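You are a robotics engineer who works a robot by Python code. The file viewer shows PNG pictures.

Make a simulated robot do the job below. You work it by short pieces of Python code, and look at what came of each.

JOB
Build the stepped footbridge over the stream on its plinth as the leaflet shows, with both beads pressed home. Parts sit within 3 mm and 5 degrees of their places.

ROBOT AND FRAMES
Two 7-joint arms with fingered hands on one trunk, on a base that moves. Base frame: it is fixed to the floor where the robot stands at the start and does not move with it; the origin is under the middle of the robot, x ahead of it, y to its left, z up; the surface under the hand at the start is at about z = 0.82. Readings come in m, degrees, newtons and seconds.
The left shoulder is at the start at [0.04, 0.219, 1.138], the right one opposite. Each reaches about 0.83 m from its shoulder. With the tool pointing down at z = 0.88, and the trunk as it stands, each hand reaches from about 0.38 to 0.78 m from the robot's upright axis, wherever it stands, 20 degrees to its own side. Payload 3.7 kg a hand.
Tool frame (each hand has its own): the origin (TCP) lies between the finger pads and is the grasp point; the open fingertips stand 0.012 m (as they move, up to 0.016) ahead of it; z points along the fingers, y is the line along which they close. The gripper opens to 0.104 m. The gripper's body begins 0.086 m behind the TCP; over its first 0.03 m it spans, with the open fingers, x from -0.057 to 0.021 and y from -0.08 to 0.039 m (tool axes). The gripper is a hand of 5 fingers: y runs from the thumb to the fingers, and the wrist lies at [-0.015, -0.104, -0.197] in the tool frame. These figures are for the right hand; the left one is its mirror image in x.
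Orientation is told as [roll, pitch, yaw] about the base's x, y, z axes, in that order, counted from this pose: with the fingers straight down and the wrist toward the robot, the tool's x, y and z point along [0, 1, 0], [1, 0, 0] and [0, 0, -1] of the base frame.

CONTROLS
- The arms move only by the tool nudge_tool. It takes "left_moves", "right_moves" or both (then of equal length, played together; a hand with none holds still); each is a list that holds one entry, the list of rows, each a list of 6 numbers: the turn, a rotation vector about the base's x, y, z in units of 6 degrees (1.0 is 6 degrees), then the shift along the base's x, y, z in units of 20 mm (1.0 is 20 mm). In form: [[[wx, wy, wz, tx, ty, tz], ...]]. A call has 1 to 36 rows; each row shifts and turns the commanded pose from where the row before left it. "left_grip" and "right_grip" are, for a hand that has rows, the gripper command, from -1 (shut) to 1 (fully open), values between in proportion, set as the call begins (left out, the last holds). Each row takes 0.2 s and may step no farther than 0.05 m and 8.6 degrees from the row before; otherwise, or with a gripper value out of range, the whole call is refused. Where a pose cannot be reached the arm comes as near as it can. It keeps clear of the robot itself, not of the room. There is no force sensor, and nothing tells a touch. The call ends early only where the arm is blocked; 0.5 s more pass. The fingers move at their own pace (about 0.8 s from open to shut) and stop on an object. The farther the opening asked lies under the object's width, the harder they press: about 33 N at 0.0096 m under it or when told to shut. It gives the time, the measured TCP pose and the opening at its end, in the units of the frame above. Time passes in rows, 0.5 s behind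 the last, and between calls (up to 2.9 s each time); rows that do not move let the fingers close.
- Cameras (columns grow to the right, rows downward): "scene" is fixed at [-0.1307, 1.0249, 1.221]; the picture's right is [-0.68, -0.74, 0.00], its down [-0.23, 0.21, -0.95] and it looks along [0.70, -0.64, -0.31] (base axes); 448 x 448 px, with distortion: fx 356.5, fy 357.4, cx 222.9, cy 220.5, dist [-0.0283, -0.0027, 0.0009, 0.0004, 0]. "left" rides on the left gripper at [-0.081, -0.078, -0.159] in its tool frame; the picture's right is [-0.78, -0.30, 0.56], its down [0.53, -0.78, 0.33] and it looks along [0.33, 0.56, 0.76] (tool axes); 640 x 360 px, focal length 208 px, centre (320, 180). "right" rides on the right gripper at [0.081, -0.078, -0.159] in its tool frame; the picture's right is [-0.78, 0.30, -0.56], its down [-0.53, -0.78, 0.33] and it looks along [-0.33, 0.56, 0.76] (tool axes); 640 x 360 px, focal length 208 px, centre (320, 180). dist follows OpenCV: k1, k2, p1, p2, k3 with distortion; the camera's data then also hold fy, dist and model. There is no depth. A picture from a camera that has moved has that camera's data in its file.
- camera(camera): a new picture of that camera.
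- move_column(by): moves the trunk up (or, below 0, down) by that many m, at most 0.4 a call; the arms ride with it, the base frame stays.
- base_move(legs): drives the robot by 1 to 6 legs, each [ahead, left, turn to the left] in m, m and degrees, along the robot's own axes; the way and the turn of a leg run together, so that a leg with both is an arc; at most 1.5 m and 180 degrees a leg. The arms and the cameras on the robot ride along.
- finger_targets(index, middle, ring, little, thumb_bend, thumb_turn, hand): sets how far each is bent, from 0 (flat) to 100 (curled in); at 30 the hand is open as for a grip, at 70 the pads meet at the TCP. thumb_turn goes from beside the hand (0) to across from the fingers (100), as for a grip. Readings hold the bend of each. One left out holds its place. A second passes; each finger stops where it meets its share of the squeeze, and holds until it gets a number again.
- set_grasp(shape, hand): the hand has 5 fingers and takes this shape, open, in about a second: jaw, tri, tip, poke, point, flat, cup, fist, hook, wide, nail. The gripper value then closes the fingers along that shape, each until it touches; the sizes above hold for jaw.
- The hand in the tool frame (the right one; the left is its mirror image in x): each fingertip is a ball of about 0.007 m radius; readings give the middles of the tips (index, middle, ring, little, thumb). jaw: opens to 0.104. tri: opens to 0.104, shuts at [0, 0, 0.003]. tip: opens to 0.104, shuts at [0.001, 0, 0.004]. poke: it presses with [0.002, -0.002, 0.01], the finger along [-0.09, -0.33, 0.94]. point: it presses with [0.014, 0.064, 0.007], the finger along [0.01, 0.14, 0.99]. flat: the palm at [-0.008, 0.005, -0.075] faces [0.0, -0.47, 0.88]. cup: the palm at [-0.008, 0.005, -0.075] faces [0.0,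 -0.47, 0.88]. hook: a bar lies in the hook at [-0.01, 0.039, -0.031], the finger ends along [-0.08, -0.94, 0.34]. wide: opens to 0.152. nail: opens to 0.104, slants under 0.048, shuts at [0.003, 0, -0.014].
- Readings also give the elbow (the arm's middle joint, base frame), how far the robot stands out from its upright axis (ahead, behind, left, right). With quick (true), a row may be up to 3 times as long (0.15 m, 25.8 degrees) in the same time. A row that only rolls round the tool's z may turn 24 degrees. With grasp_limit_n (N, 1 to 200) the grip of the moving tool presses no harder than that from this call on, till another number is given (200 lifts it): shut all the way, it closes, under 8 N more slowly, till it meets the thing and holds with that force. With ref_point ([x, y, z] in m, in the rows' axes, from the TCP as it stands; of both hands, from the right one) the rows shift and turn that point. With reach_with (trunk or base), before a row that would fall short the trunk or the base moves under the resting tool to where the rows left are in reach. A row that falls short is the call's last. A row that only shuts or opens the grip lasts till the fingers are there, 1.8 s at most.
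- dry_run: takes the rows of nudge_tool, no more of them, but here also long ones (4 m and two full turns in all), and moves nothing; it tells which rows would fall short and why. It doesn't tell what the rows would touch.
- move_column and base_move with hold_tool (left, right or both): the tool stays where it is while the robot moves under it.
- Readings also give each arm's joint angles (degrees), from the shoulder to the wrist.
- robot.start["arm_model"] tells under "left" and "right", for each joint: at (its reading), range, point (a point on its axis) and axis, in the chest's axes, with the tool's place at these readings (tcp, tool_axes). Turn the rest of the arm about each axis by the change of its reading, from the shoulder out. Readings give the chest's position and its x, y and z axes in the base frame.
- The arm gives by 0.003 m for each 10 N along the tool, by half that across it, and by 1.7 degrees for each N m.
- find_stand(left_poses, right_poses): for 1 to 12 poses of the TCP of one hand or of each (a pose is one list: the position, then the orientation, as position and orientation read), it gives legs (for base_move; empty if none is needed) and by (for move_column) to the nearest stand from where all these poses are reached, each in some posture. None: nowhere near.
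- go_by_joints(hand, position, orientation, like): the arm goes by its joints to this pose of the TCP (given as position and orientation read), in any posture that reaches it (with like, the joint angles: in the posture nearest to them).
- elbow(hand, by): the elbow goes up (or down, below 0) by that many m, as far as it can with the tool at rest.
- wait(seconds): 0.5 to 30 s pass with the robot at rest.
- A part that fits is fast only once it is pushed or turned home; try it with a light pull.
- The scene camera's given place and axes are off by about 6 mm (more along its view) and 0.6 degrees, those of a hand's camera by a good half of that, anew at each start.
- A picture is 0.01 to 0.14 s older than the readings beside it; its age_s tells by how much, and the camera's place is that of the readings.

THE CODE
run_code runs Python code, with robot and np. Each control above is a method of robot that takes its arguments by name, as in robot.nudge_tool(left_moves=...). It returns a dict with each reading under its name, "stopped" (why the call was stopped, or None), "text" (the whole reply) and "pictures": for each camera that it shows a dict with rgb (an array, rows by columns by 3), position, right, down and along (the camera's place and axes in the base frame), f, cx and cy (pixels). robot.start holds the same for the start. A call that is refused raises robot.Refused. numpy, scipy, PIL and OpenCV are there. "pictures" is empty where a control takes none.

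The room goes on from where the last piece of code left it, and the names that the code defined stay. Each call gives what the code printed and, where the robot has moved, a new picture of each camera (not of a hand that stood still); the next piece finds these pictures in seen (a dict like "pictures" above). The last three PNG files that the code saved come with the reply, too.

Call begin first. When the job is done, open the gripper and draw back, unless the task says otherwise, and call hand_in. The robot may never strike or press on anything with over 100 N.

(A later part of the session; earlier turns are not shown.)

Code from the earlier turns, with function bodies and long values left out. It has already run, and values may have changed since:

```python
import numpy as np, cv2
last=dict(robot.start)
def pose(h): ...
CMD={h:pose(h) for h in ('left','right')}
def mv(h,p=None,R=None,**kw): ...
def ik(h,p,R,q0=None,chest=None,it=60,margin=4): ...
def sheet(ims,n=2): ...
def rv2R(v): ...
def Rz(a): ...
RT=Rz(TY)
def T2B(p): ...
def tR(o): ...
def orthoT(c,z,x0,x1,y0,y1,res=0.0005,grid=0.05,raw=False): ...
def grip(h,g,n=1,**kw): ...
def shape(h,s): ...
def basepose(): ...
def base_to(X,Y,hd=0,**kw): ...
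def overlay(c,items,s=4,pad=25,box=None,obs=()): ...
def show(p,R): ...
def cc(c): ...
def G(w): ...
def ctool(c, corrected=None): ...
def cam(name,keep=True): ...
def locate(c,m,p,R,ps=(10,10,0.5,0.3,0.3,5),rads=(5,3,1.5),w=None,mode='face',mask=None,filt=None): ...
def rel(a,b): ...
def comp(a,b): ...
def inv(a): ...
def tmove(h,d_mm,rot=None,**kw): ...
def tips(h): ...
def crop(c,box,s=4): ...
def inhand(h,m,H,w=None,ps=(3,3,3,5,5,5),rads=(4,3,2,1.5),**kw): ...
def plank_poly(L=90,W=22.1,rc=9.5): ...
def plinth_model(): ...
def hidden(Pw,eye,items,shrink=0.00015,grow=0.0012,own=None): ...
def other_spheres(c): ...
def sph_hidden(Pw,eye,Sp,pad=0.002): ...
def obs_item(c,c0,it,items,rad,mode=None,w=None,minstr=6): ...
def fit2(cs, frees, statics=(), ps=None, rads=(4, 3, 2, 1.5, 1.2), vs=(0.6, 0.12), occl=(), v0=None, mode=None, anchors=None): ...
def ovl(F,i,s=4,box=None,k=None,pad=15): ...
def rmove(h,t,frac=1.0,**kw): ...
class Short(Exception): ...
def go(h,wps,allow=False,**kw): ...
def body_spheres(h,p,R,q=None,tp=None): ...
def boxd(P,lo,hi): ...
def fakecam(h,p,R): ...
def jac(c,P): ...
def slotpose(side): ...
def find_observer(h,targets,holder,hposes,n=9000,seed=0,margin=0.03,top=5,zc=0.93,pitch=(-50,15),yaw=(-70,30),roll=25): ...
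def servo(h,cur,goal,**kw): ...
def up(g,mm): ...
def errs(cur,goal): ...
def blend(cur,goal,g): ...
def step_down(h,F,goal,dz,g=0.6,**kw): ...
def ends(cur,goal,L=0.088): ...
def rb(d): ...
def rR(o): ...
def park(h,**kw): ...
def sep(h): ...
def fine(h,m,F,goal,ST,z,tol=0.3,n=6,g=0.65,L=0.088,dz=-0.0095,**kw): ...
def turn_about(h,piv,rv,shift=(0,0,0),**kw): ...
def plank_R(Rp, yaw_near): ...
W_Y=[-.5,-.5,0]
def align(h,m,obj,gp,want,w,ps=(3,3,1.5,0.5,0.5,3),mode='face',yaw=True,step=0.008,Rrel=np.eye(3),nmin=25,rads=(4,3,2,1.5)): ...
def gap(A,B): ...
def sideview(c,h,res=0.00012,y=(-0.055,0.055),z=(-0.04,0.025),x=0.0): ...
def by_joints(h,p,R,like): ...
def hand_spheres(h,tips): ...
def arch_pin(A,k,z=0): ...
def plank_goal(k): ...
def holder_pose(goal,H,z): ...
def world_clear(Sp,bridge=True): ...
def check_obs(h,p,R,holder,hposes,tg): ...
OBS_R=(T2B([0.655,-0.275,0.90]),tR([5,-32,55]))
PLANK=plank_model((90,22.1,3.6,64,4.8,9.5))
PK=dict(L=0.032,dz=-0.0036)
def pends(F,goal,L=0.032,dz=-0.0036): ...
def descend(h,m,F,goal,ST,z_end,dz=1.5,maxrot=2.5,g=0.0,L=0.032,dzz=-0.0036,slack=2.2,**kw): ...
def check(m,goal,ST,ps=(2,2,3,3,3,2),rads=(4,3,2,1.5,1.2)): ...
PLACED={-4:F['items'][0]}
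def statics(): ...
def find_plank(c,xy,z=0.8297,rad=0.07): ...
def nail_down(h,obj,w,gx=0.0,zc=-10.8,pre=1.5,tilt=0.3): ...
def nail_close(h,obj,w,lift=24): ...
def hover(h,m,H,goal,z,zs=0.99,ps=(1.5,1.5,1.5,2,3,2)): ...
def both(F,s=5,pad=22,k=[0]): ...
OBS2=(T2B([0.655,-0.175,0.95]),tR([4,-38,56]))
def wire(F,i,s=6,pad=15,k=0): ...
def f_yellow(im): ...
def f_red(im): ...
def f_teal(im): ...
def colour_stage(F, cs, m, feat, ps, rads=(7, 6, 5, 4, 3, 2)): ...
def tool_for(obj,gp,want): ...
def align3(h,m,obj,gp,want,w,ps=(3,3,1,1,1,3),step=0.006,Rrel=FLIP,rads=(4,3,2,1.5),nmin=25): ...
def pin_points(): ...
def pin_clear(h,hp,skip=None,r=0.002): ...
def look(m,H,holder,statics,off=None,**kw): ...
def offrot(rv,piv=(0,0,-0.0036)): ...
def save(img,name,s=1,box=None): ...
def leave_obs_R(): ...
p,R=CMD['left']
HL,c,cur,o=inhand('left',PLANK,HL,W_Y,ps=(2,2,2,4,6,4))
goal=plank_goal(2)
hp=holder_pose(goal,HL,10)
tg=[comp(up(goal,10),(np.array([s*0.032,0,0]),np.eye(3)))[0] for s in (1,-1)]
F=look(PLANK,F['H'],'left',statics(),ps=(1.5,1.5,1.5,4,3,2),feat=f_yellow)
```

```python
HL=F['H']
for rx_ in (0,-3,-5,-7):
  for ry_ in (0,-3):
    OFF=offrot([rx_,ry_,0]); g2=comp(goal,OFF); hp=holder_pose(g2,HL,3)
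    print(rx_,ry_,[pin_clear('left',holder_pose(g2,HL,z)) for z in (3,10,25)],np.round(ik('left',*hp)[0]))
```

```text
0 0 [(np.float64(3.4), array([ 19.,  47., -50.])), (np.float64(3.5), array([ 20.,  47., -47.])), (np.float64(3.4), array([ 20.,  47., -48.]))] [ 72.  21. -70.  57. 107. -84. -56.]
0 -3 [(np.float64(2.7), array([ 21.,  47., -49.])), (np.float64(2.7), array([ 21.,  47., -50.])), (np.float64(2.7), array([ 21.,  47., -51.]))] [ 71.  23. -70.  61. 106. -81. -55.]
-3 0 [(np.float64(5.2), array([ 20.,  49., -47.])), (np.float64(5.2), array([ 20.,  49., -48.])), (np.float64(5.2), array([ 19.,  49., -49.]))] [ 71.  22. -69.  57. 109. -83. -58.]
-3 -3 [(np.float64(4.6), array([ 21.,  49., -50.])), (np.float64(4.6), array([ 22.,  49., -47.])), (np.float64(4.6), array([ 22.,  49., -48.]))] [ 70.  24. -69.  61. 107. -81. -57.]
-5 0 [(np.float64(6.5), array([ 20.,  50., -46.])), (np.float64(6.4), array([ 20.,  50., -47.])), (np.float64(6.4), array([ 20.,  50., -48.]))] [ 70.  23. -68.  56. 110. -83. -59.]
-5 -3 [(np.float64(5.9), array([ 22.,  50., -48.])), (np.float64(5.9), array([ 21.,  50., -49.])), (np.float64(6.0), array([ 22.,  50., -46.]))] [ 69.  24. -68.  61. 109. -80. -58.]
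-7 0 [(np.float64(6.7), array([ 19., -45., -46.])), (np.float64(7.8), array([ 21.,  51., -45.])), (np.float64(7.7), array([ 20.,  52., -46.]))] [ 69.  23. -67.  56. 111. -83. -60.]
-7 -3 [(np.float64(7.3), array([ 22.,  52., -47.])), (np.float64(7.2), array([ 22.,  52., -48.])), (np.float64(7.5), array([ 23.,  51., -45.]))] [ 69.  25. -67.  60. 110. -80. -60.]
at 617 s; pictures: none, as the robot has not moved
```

```python
OFF=offrot([4,0,0]); kw=dict(feat=f_yellow,off=OFF); ST=statics()
Hx=comp(HL,OFF)
g1=(goal[0]+T2B([0,0.004,0]),goal[1])
go('left',[holder_pose(g1,Hx,78)],step=0.01,ang=4)
F=look(PLANK,HL,'left',ST,ps=(1.5,1.5,1.5,3,3,2),**kw); print(errs(F['cur'],goal))
servo('left',F['cur'],up(g1,45),step=0.01)
F=look(PLANK,F['H'],'left',ST,ps=(1.5,1.5,1.5,3,3,2),**kw); print(errs(F['cur'],goal))
servo('left',F['cur'],up((goal[0]+T2B([0,0.001,0]),goal[1]),22),step=0.008)
F=look(PLANK,F['H'],'left',ST,ps=(1.5,1.5,1.5,2,2,2),**kw); print(errs(F['cur'],goal))
save(sheet([wire(F,0),wire(F,1,pad=30)]),'a.png')
```

```text
left t=618.5 [0.5344 0.0717 0.9435] [-15.5  -2.8 -79.1] err mm [-0.8 -1.   0.8] deg [0.2 0.1 0.1] w 0.0168
 hand shift [0.3 0.3 0.7] [-2.2  1.3 -0. ] e 0.20 [48, 57]
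(array([ 3.36,  3.15, 78.31]), array([-1.88, -0.99,  0.88]))
left t=619.8 [0.5317 0.0726 0.9095] [-16.4  -1.  -79.8] err mm [ 0.2 -0.6  0. ] deg [ 0.1 -0.   0.2] w 0.0168
 hand shift [-0.  -0.  -0.2] [ 2.4 -1.  -0.2] e 0.19 [51, 63]
(array([-0.3 ,  4.86, 45.67]), array([ 2.26,  0.89, -0.44]))
left t=621.0 [0.5333 0.0692 0.888 ] [-15.5  -3.5 -79.5] err mm [0.5 0.1 2.2] deg [-0.1 -0.   0.1] w 0.0168
 hand shift [-0.   0.1  0.2] [-0.3  0.   0.3] e 0.20 [49, 66]
(array([ 0.37, -0.18, 22.4 ]), array([-0.29,  0.11, -0.57]))
at 621 s; pictures: scene, left, a.png
```

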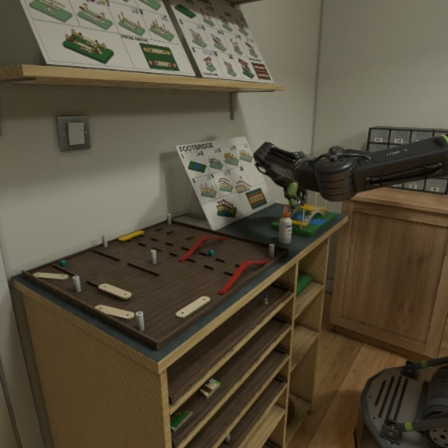

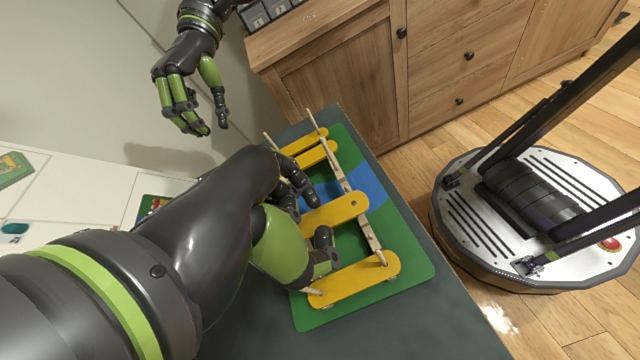

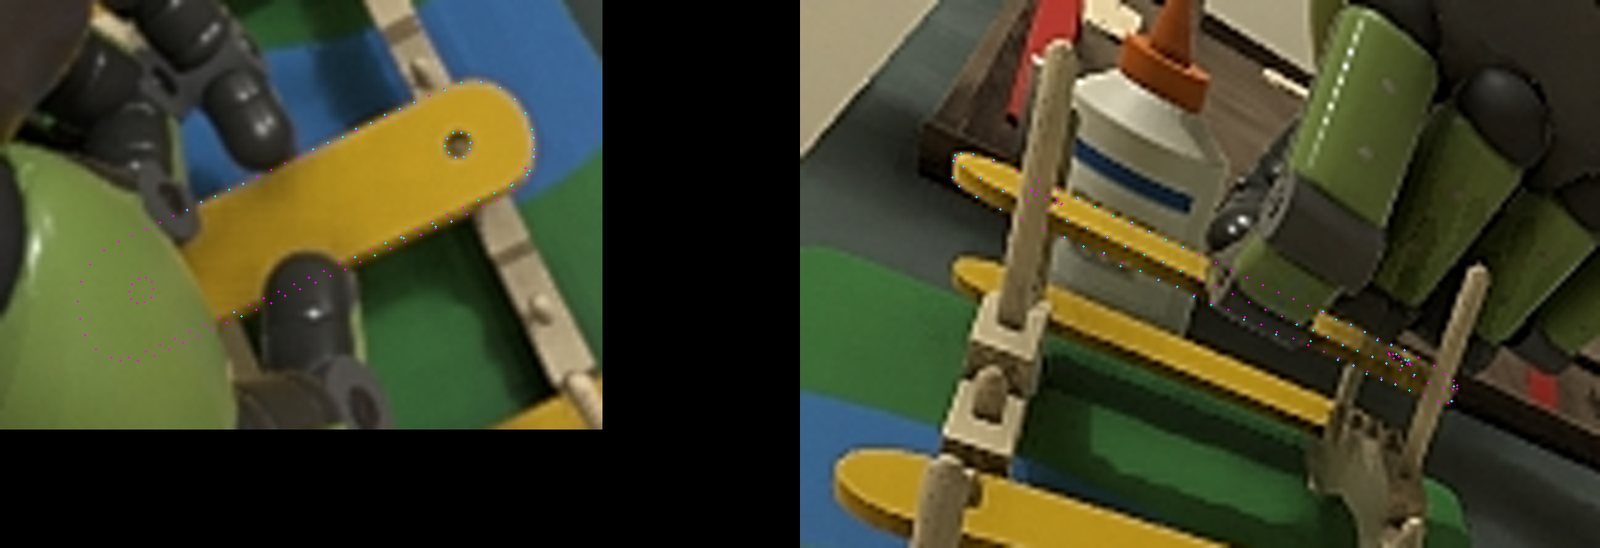

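```python
servo('left',F['cur'],up((goal[0]+T2B([0,0.0005,0]),goal[1]),13),step=0.005,quiet=True)
F=look(PLANK,F['H'],'left',ST,**kw)
F,ok=fine('left',PLANK,F,goal,ST,z=10.8,tol=0.55,**PK,**kw); print(ok)
if ok: F,ok=descend('left',PLANK,F,goal,ST,3.5,maxrot=3.5,**kw); print(ok)
save(sheet([wire(F,0),wire(F,1,pad=30)]),'a.png')
```

```text
hand shift [0.1 0.2 0.3] [ 0.4 -0.2  0.1] e 0.20 [47, 60]
  ends [[0.83, 0.8, 12.23], [0.84, 0.91, 12.57]] rot [-0.1   0.31 -0.11]
 hand shift [-0.1 -0.2 -0.3] [-0.8  0.3  0.1] e 0.20 [49, 59]
  ends [[0.78, 0.13, 11.42], [0.78, 0.04, 11.0]] rot [-0.61 -0.37  0.07]
 hand shift [-0.  -0.  -0.1] [ 0.4  0.1 -0.1] e 0.20 [49, 57]
  ends [[-0.31, 0.49, 11.16], [-0.31, 0.41, 11.08]] rot [ 0.31 -0.07  0.07]
True
  ends [[-0.6, 0.6, 10.5], [-0.6, 0.4, 10.3]] rot [ 0.29 -0.19  0.17] slip [ 0.  -0.  -0.1] [ 0.   0.1 -0.1] lag 0.7
  ends [[-0.8, 0.1, 9.2], [-0.8, 0.1, 9.2]] rot [0.75 0.01 0.01] slip [ 0.  0. -0.] [ 0.5 -0.1 -0.1] lag 1.1
  ends [[-1.0, -3.7, 2.0], [-0.7, -0.3, 7.2]] rot [ 2.54  4.6  -3.19] slip [1.  2.1 3.3] [ 3.  -4.8  2.3] lag 0.0
False
at 624 s; pictures: scene, left, a.png
```

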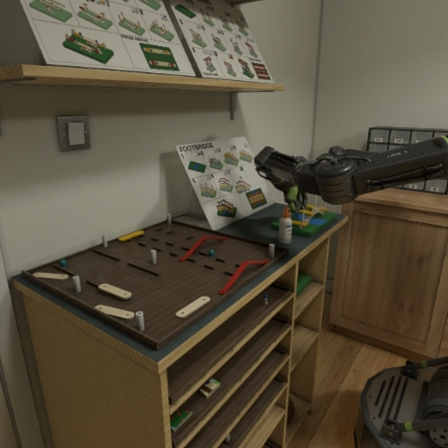

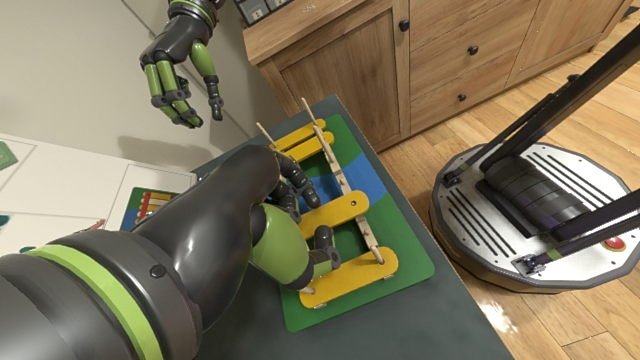

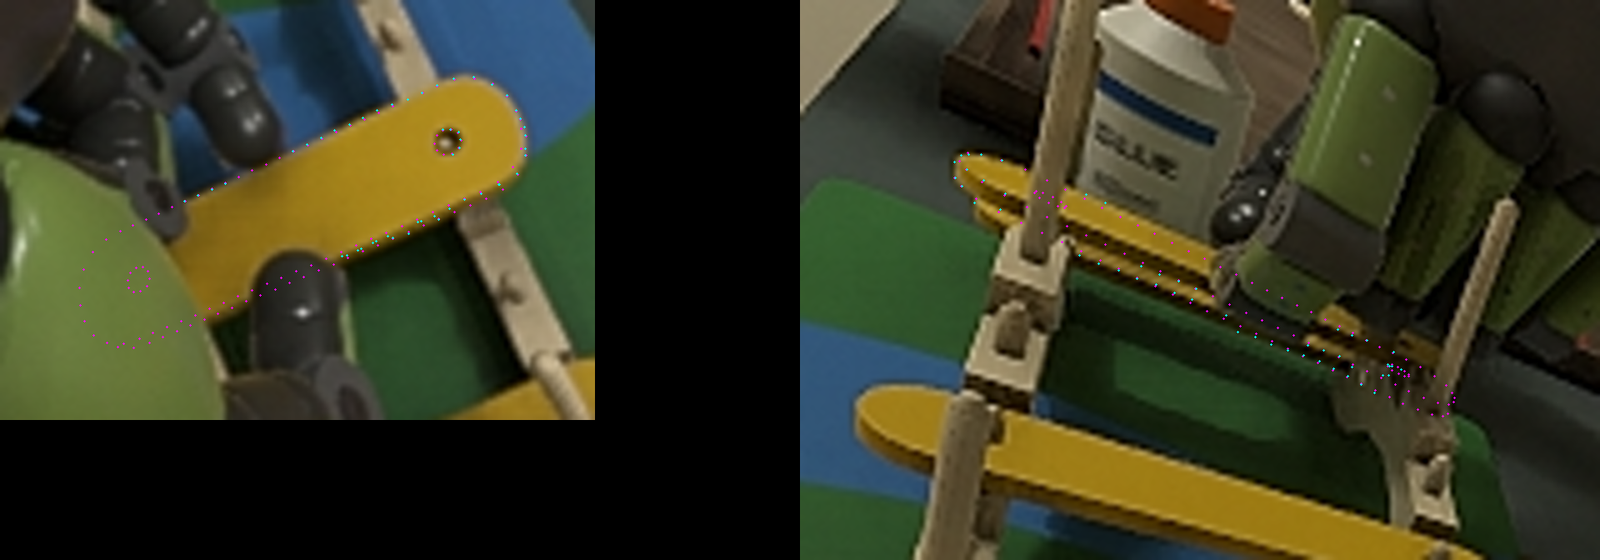

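```python
kw=dict(off=OFF)
H1=(HL[0]+np.array([0.3,0.3,0.6])*1e-3,HL[1])
F=look(PLANK,H1,'left',ST,ps=(1,1,1,1.5,1.5,1.5),**kw); print(np.round(pends(F,goal),1),errs(F['cur'],goal))
F=look(PLANK,F['H'],'left',ST,ps=(1,1,1,1.5,1.5,1.5),**kw); print(np.round(pends(F,goal),1),errs(F['cur'],goal))
save(sheet([wire(F,0),wire(F,1,pad=30)]),'a.png')
```

```text
hand shift [0.1 0.1 0.1] [-0.   0.4  0.2] e 0.19 [48, 56]
[[-0.6  0.1  7.9]
 [-0.6 -0.1  7.9]] (array([-0.56, -0.01,  7.94]), array([ 0.41, -0.  ,  0.17]))
 hand shift [-0.  0. -0.] [-0.   0.   0.1] e 0.19 [48, 55]
[[-0.6  0.1  7.9]
 [-0.6 -0.1  7.9]] (array([-0.56, -0.02,  7.92]), array([ 0.33, -0.  ,  0.1 ]))
at 624 s; pictures: a.png
```

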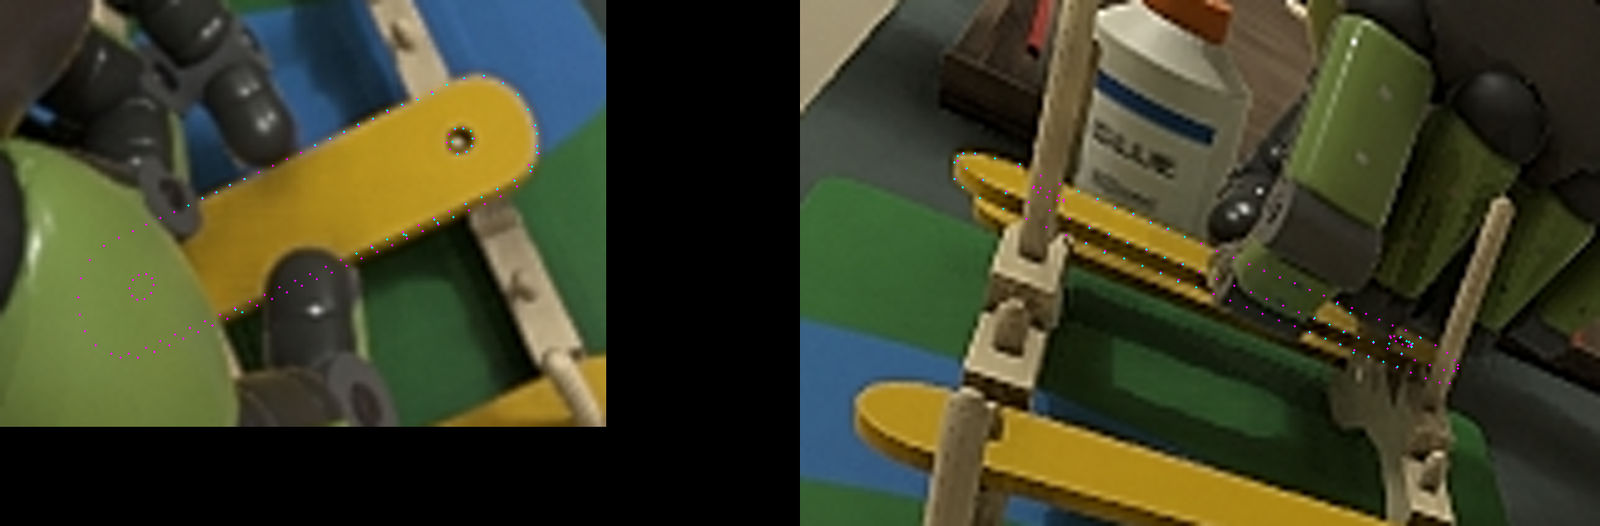

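```python
kw=dict(off=OFF,ps=(1,1,1,1.5,1.5,1.5))
mv('left',CMD['left'][0]+T2B([0.0004,0,0]),quiet=True)
F=look(PLANK,F['H'],'left',ST,**kw)
F,ok=descend('left',PLANK,F,goal,ST,3.3,maxrot=3.5,**kw); print(ok)
save(sheet([wire(F,0),wire(F,1,pad=30)]),'a.png')
```

```text
hand shift [-0.   0.  -0.1] [-0.1 -1.2 -0.1] e 0.19 [46, 56]
  ends [[-0.3, -0.3, 2.8], [-0.1, -0.3, 7.1]] rot [0.16 3.89 0.05] slip [0.3 0.3 0.1] [-0.2 -2.3  0.1] lag 0.0
  ends [[-0.5, -0.2, 0.8], [-0.2, -0.2, 7.4]] rot [0.36 5.86 0.01] slip [0.3 0.2 0.1] [ 0.  -4.   0.1] lag 0.6
False
at 626 s; pictures: scene, left, a.png
```

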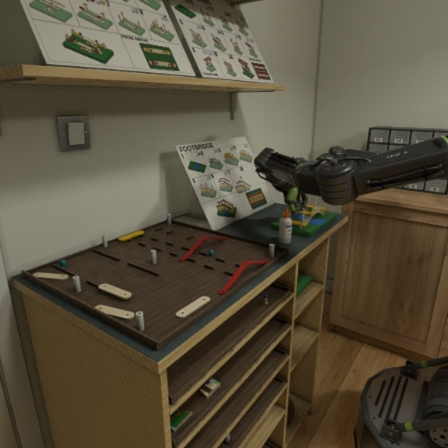

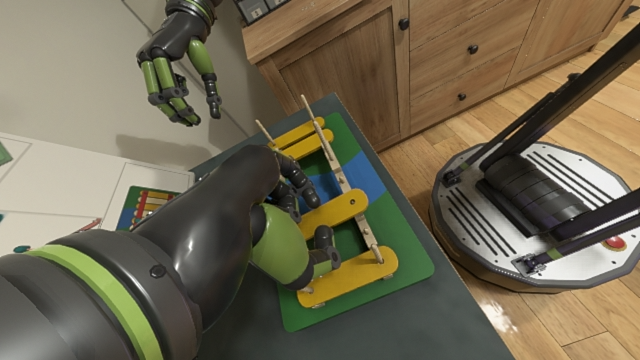

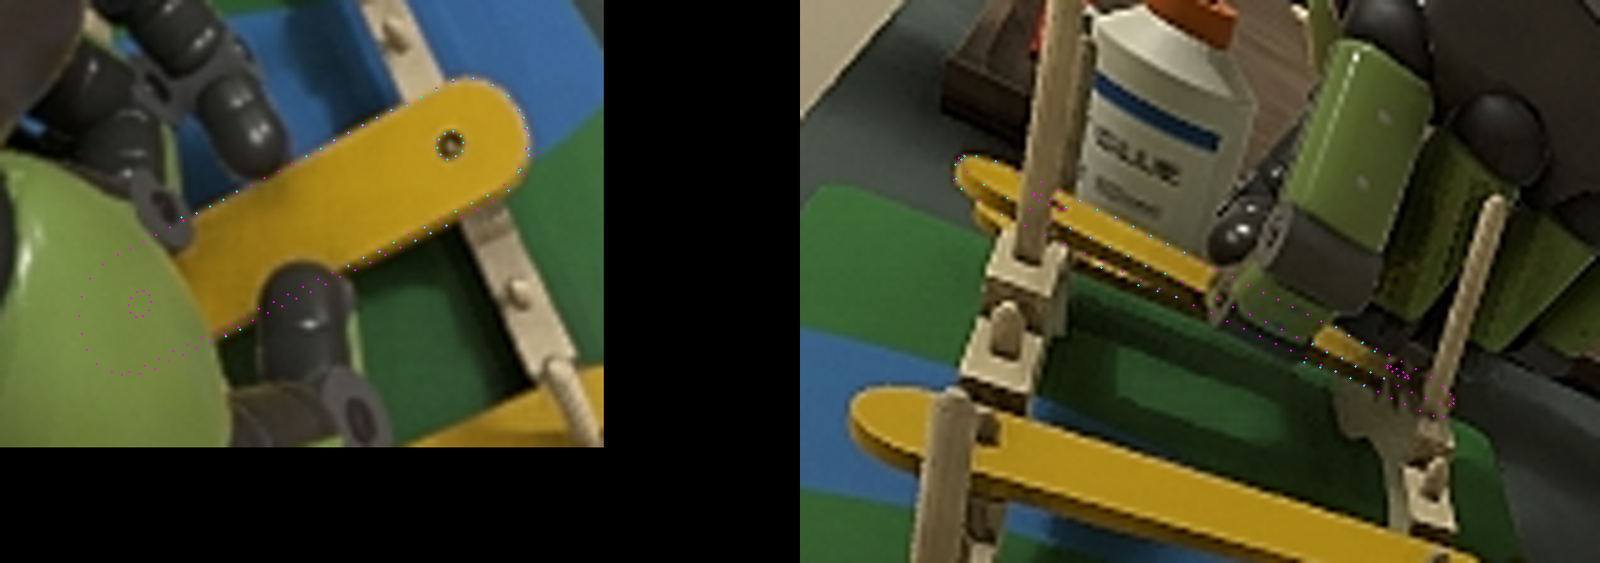

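```python
turn_about('left',up(goal,3)[0]+goal[1]@[0.032,0,0],[0,0,-0.5],shift=T2B([0.2,0.4,0.5]))
F=look(PLANK,F['H'],'left',ST,**kw); print(np.round(pends(F,goal),1),errs(F['cur'],goal))
save(sheet([wire(F,0),wire(F,1,pad=30)]),'a.png')
```

```text
hand shift [-0.1  0.3  0.1] [ 0.8  1.2 -0.8] e 0.25 [44, 42]
[[-0.5 -0.1  0.3]
 [-0.3 -0.6  5.4]] (array([-0.08, -0.44,  2.86]), array([1.49, 4.58, 0.37]))
at 627 s; pictures: scene, a.png
```

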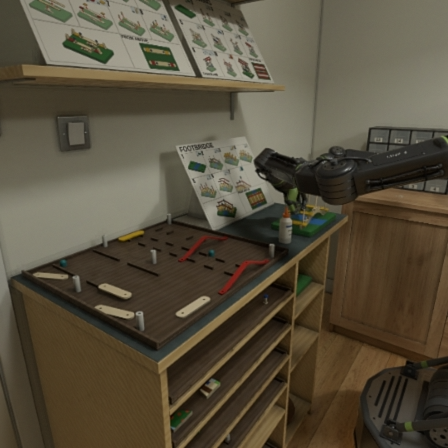

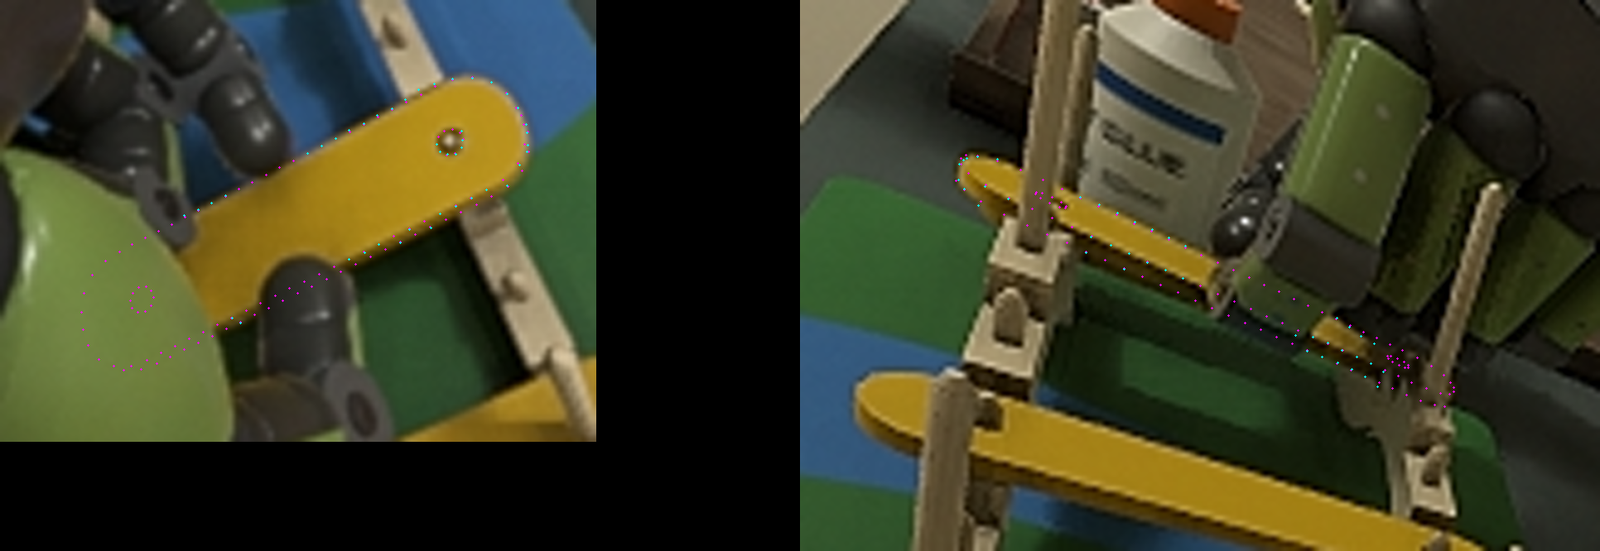

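```python
mv('left',CMD['left'][0]-[0,0,0.0008],quiet=True)
grip('left',G(0.028),n=3); print(sep('left'))
mv('left',CMD['left'][0]+T2B([0,0.002,0.03]),step=0.008)
F=check(PLANK,goal,ST,rads=(2.5,2,1.5,1.2)); save(sheet([wire(F,0,pad=25),wire(F,1,pad=30)]),'a.png')
```

```text
42.2
left t=629.8 [0.5318 0.0734 0.8972] [-15.6  -2.7 -79.4] err mm [0.3 1.6 0.2] deg [-0.1  0.1  0.1] w 0.0269
check (array([ 0.4 , -0.07,  0.73]), array([ 3.04, -0.11,  0.4 ])) e 0.20 [57, 67]
at 630 s; pictures: scene, left, a.png
```

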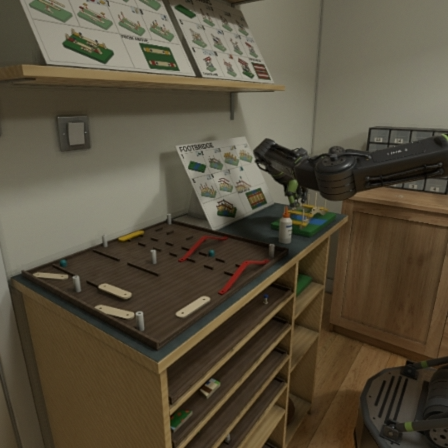

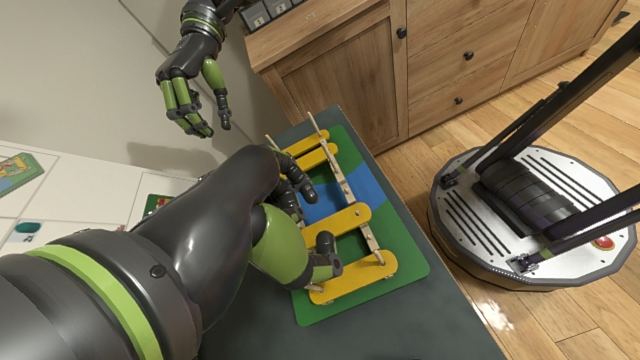

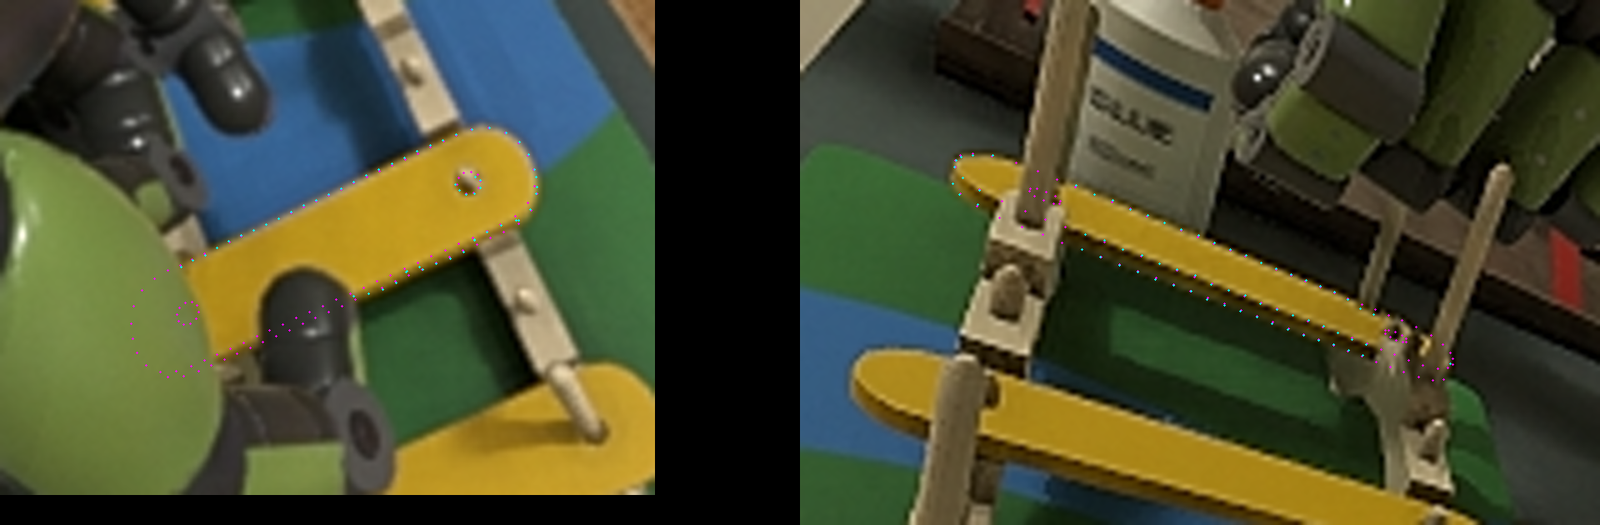

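```python
PLACED[2]=(PLANK,goal[0]+goal[1]@[0.0003,0,0.0002],goal[1])
mv('left',CMD['left'][0]+T2B([0,0.003,0.10]),step=0.012)
leave_obs_R(); park('left')
shape('left','tip'); r=grip('left',1.0,n=3,grasp_limit_n=200); print(np.round(np.array(last['left_fingertips'])*1000,1))
base_to(0.02,0.22,0); base_to(0.09,0.24,-20)
```

```text
left t=631.9 [0.5306 0.0751 0.997 ] [-15.6  -2.7 -79.4] err mm [-0.3  0.4  0. ] deg [-0.1  0.1  0.1] w 0.0269
right t=634.5 [ 0.5814 -0.2206  1.0791] [ 0.   0.1 32.4] err mm [ 0.9  0.7 -0.9] deg [-0.1  0.1  0.1] w 0.026
left t=638.1 [0.5096 0.194  1.0604] [-0.1 -0.2 12.2] err mm [-1.   0.7  0.4] deg [-0.1 -0.2 -0.1] w 0.0269
[[  0.3  59.4   2. ]
 [  9.2  -3.9 -47.2]
 [ 26.2  -6.9 -56.3]
 [ 36.6  -8.  -62.4]
 [ -0.3 -59.    1.2]]
base (array([0.0201, 0.2216]), -0.40000000000000036) t 643.2 [0.588, 0.354, 0.521, 0.541]
base (array([0.0893, 0.2401]), -19.9) t 646.2 [0.589, 0.353, 0.521, 0.541]
at 646 s; pictures: scene, right, left
```

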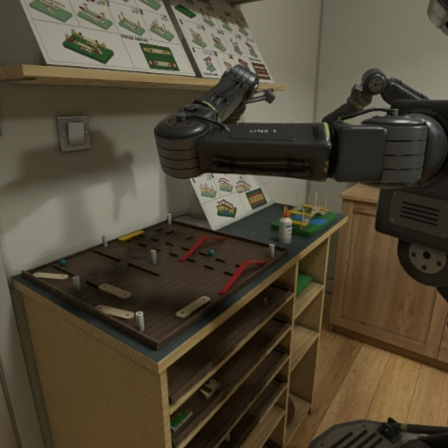

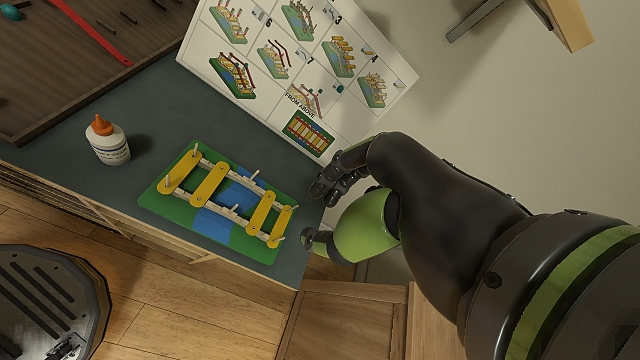

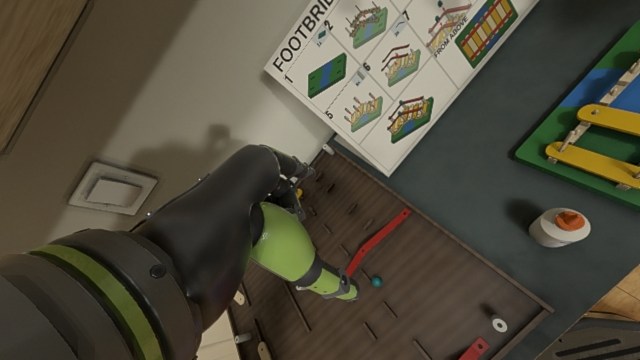

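```python
def Tro(rv): return RT@rv2R(np.radians(rv))@RT.T   # rotation given in table axes
Rg=Tro([0,-30,0])@tR([0,0,-90])
for P_ in ([0.84,0.355,0.89],[0.903,0.355,0.838]):
    q,e=ik('left',T2B(P_),Rg); Sp=body_spheres('left',T2B(P_),Rg,q); print(np.round(q),e,{k:round(v,3) for k,v in world_clear(Sp).items()})
go('left',[(T2B([0.68,0.355,0.96]),tR([0,0,-60])),(T2B([0.76,0.355,0.93]),Rg),(T2B([0.85,0.355,0.885]),Rg)],step=0.025,ang=6)
c=cam('left'); p1,R1,o=locate(c,PLANK,T2B([0.903,0.355,0.8376]),RT@Rz(90),ps=(10,10,1,1,1,6),rads=(8,6,4,3,2,1.5),w=W_Y)
print(show(p1,R1),o['e'],o['n']); save(overlay(cc(c),[(PLANK,p1,R1)],5,obs=[o],pad=50),'a.png')
save(orthoT(c,0.834,0.68,0.96,0.2,0.5,res=0.0004,grid=0.02),'b.png')
```

```text
[ 70.  48. -66.  56. 104. -51. -86.] 9.471163727901057e-06 {'table': np.float64(0.059), 'tray': np.float64(0.016), 'bottle': np.float64(0.305), 'bridge': np.float64(0.324), 'leaflet': np.float64(0.118), 'wall': np.float64(0.084), 'shelf': np.float64(0.087), 'scenecam': np.float64(0.495), 'cabinet': np.float64(1.008), 'drawers': np.float64(1.094)}
[  75.   24.  -59.    6.  110.  -58. -119.] 0.017606867872026546 {'table': np.float64(0.007), 'tray': np.float64(-0.036), 'bottle': np.float64(0.273), 'bridge': np.float64(0.355), 'leaflet': np.float64(0.118), 'wall': np.float64(0.021), 'shelf': np.float64(0.113), 'scenecam': np.float64(0.526), 'cabinet': np.float64(1.016), 'drawers': np.float64(1.104)}
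left t=653.0 [0.7603 0.5173 0.8865] [ 29.9   0.  -78.4] err mm [-1.  -1.4  1.5] deg [-0.   0.1 -0. ] w 0.0976
(array([901.4, 358.5, 837.3]), array([-0.5, -0.4, 90.8])) 0.07509914786528675 81
at 654 s; pictures: scene, left, a.png, b.png
```

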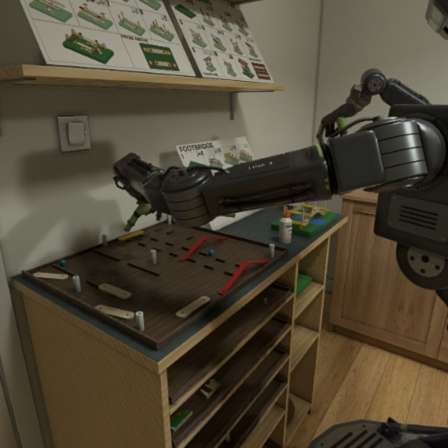

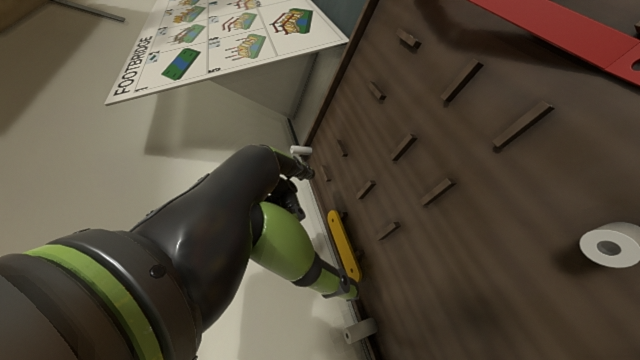

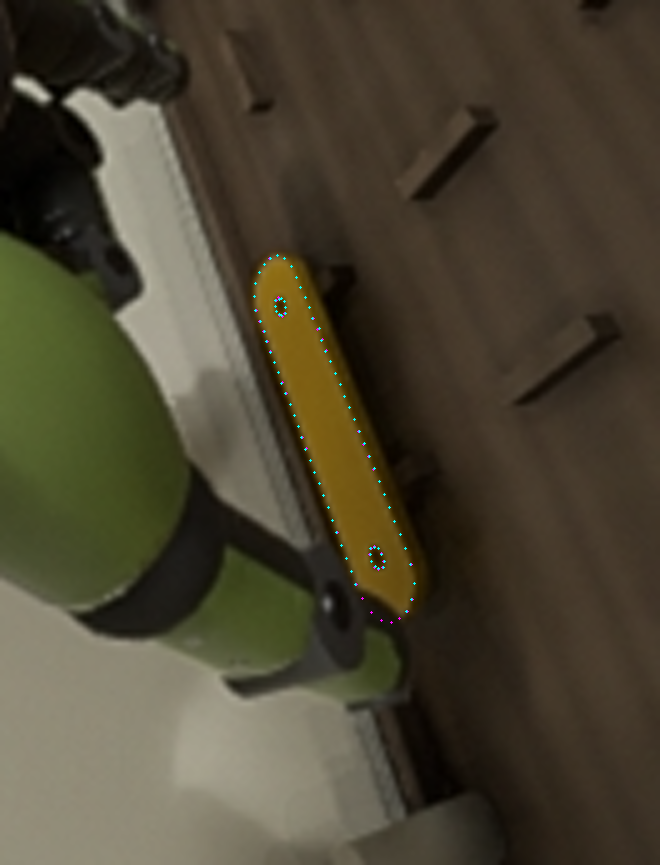

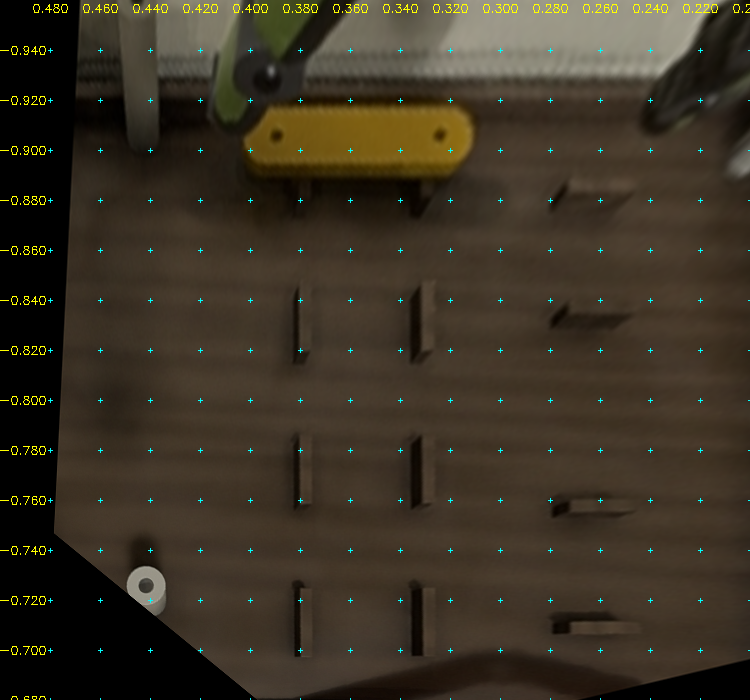

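```python
obj=(p1,R1)
base_to(0.108,0.30,-32,hold_tool='left'); print(show(*pose('left')),last['left_joint angles'])
q,e=ik('left',T2B([0.903,0.355,0.838]),Rg); print(np.round(q),e)
go('left',[(T2B([0.903,0.355,0.838]),Rg)],dry=True)
```

```text
base (array([0.1106, 0.299 ]), -32.6) t 660.3 [0.637, 0.359, 0.57, 0.539]
(array([849. , 353.6, 885.6]), array([180. , -29.8,   0.1])) [60.2, 66.1, -60.4, 75.7, 95.8, -45.4, -68.3]
[ 61.  53. -58.  50. 103. -47. -88.] 8.004847018579175e-05
2 every row is in reach
left fingertips at the last pose, as now bent (base frame): [[0.825, 0.472, 0.837], [0.796, 0.529, 0.885], [0.805, 0.535, 0.9], [0.811, 0.538, 0.911], [0.801, 0.588, 0.838]]
at 661 s; pictures: scene, right
```

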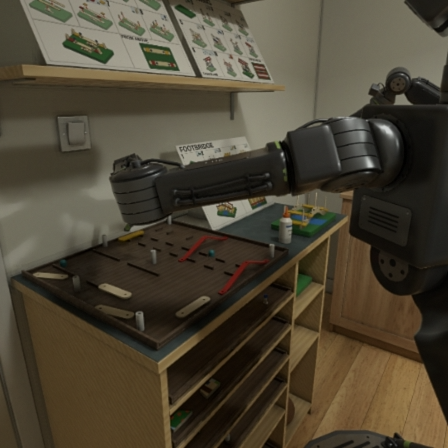

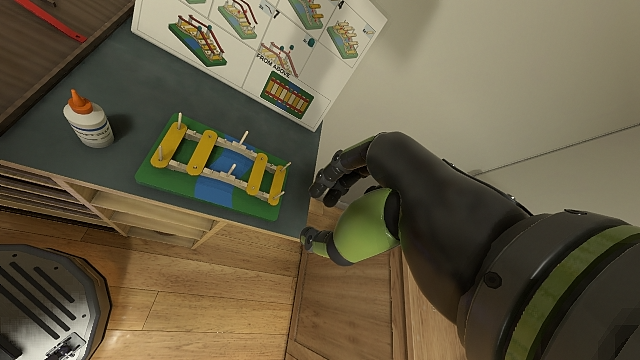

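```python
Rg=Tro([0,0,0.8])@Tro([0,-30,0])@tR([0,0,-90]); gp=np.array([0,0,-0.0022]); Rrel=obj[1].T@Rg
want=np.array([-0.3,0.2,2.3])
def toolat(obj,gp,Rg,want): return obj[0]+obj[1]@gp-Rg@(np.array(want)*1e-3)
mv('left',toolat(obj,gp,Rg,want+[0,0,30]),Rg,step=0.012)
obj,c,o,t=align3('left',PLANK,obj,gp,want+[0,0,12],W_Y,ps=(3,3,0.7,0.5,0.5,2),Rrel=Rrel)
obj,c,o,t=align3('left',PLANK,obj,gp,want,W_Y,ps=(3,3,0.7,0.5,0.5,2),Rrel=Rrel,step=0.004)
obj,c,o,t=align3('left',PLANK,obj,gp,None,W_Y,ps=(3,3,0.7,0.5,0.5,2),Rrel=Rrel,step=0.004)
print(show(*obj),tips('left')); save(overlay(cc(c),[(PLANK,*obj)],5,obs=[o],pad=45),'a.png')
```

```text
left t=664.8 [0.7947 0.5287 0.8643] [ 29.6  -0.1 -77.8] err mm [-0.7 -0.6  1. ] deg [-0.2  0.4 -0.2] w 0.0976
 seen [ 0.6  0.2 33.6] [-0.   0.7  0. ] e 0.13 n 74
 seen [-1.7  0.7 13.2] [ 0.7  0.7 -0.4] e 0.09 n 68
 seen [0.8 0.9 3.2] [ 0.4  0.6 -0.2] e 0.11 n 68
(array([902.7, 357.8, 837.2]), array([-0.7, -0.6, 90.9])) [[0.3, 59.4, 2.0], [9.2, -3.9, -47.2], [-0.3, -59.0, 1.2]]
at 670 s; pictures: scene, left, a.png
```

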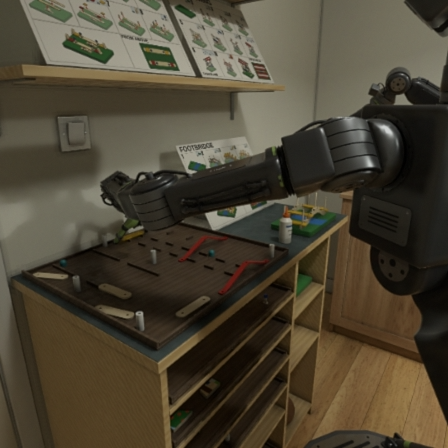

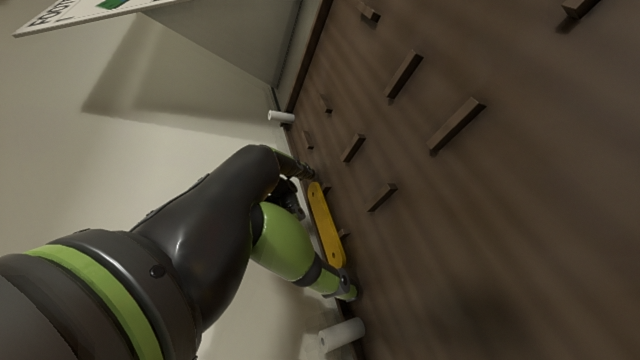

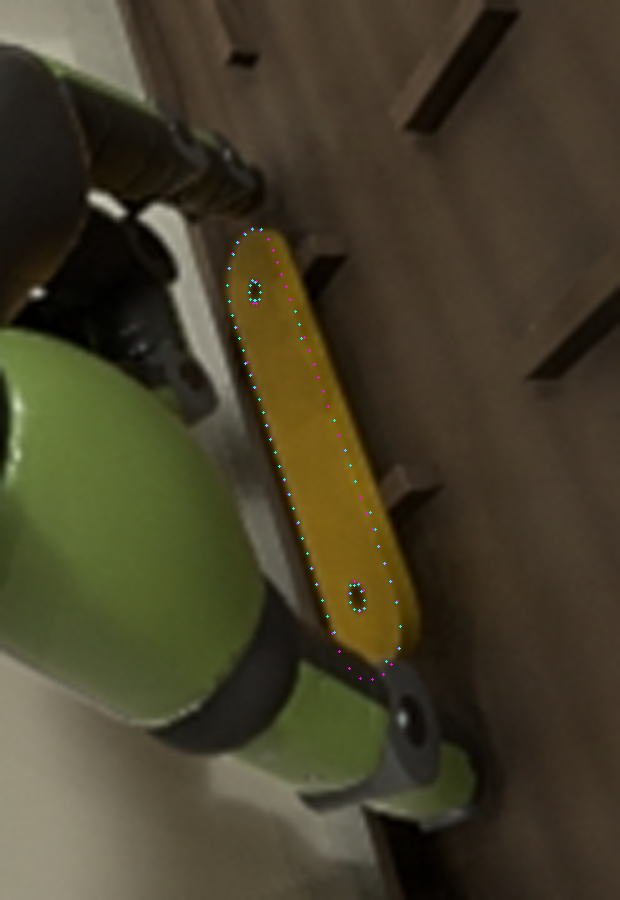

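```python
tmove('left',[0.7,0.4,1.1],quiet=True)
obj,c,o,t=align3('left',PLANK,obj,gp,None,W_Y,ps=(3,3,0.7,0.5,0.5,2),Rrel=Rrel,step=0.004)
r=grip('left',-1,n=3,grasp_limit_n=5); print(sep('left'),tips('left'))
c=cam('left'); p1,R1,o=locate(c,PLANK,*obj,ps=(3,3,1,2,2,4),w=W_Y); print(show(p1,R1)); HL=rel(ctool(c),(p1,R1))
mv('left',CMD['left'][0]+T2B([-0.002,0,0.014]),step=0.005); print(sep('left'))
HL,c,cur,o=inhand('left',PLANK,HL,W_Y,ps=(2,2,2,6,6,4)); print(show(*cur)); save(overlay(cc(c),[(PLANK,*cur)],5,obs=[o],pad=45),'a.png')
```

```text
seen [-0.7 -0.1  2.1] [ 0.2  0.6 -0.1] e 0.10 n 64
100.3 [[0.2, 51.5, 3.1], [8.5, -2.9, -54.4], [-0.2, -48.8, 3.0]]
(array([900.1, 357.2, 838.3]), array([-8.8, -0.5, 89.3]))
left t=675.4 [0.8088 0.5322 0.8512] [ 30.    0.2 -77.8] err mm [-0.2  0.8  1. ] deg [ 0.2  0.  -0.2] w 0.0768
89.6
in hand [-2.5  1.8 -1.3] shift [-1.1  0.3  1. ] rot [-1.5 -5.1 -5.2] e 0.41 n 22
(array([896.9, 357.6, 849.6]), array([-4. ,  3.2, 93.2]))
at 676 s; pictures: scene, left, a.png
```

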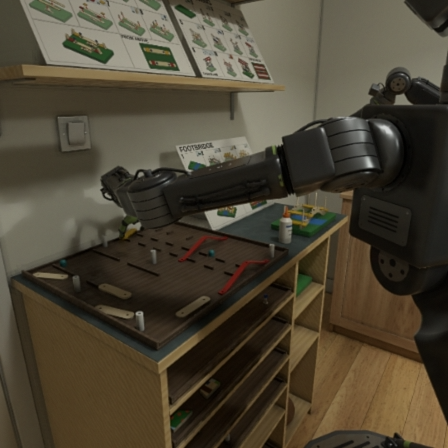

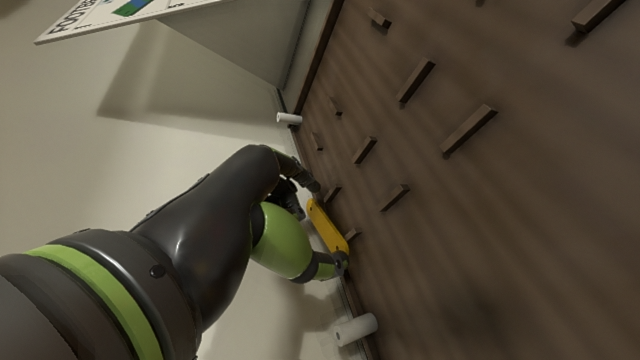

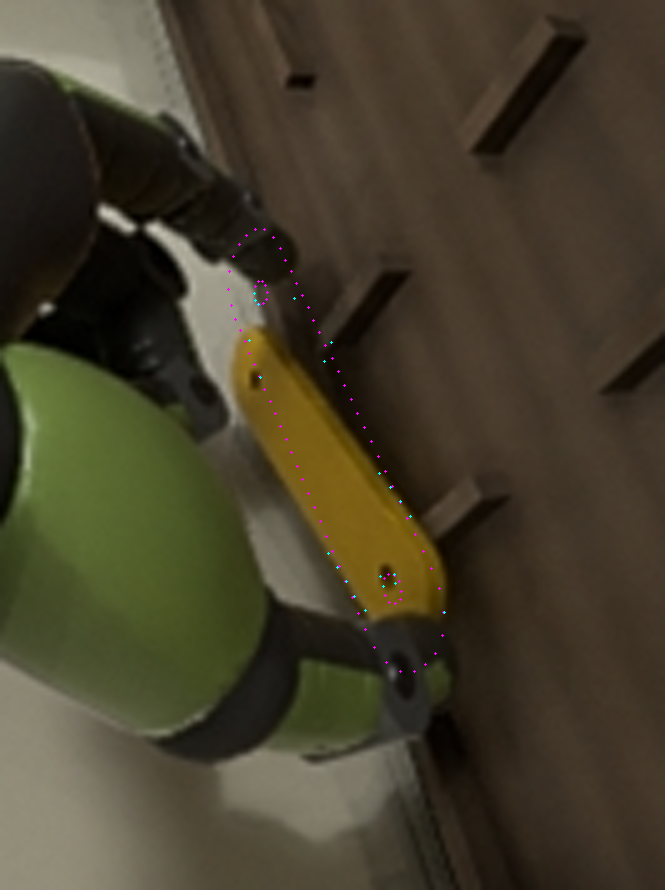

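```python
c=cam('left'); print(sep('left'),tips('left')); a=crop(c,(260,140,420,320),4)
r=grip('left',1.0,n=3); print(sep('left'))
tmove('left',[0,0,-25],step=0.008)
c=cam('left'); s0=cam('scene'); save(sheet([a,crop(c,(260,140,420,320),4),crop(s0,(90,200,170,270),8)],3),'a.png')
```

```text
89.6 [[0.4, 48.1, 4.4], [9.2, -4.8, -48.6], [-0.9, -41.5, 3.4]]
116.2
left t=681.4 [0.7955 0.5282 0.8726] [ 30.    0.2 -77.7] err mm [-1.3 -0.5  0.8] deg [ 0.2  0.  -0.1] w 0.1022
at 681 s; pictures: scene, left, a.png
```

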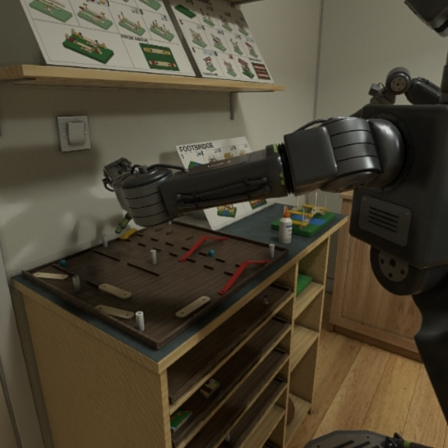

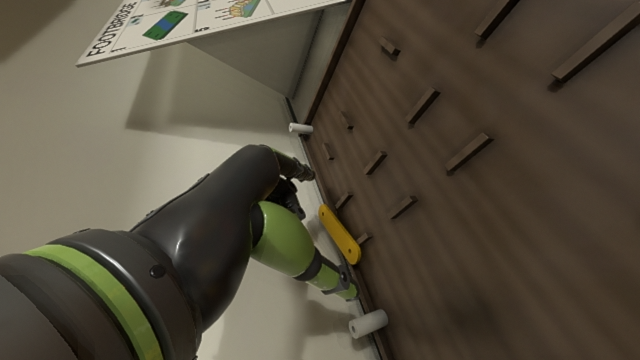

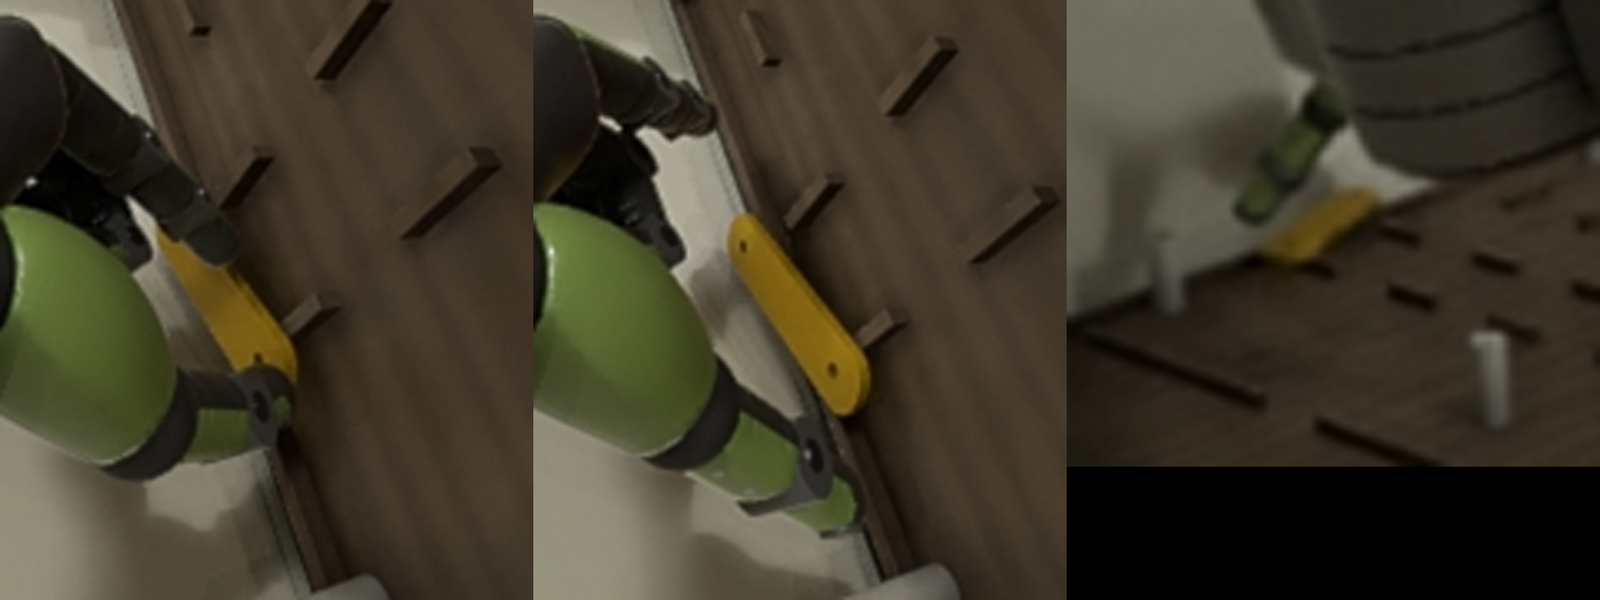

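```python
cA=c
go('left',[(T2B([0.87,0.37,0.90]),Rg),(T2B([0.85,0.42,0.91]),tR([0,0,-60]))],step=0.015,ang=6)
cB=cam('left'); save(sheet([orthoT(cB,0.8376,0.85,0.97,0.27,0.47,res=0.00025,grid=0.02),orthoT(cA,0.8376,0.85,0.97,0.27,0.47,res=0.00025,grid=0.02)],1),'a.png')
```

```text
left t=684.1 [0.7474 0.5816 0.9118] [ -0.4  -0.1 -48.3] err mm [-0.8 -0.7  1.8] deg [-0.3  0.2  0.1] w 0.1025
at 684 s; pictures: scene, left, a.png
```

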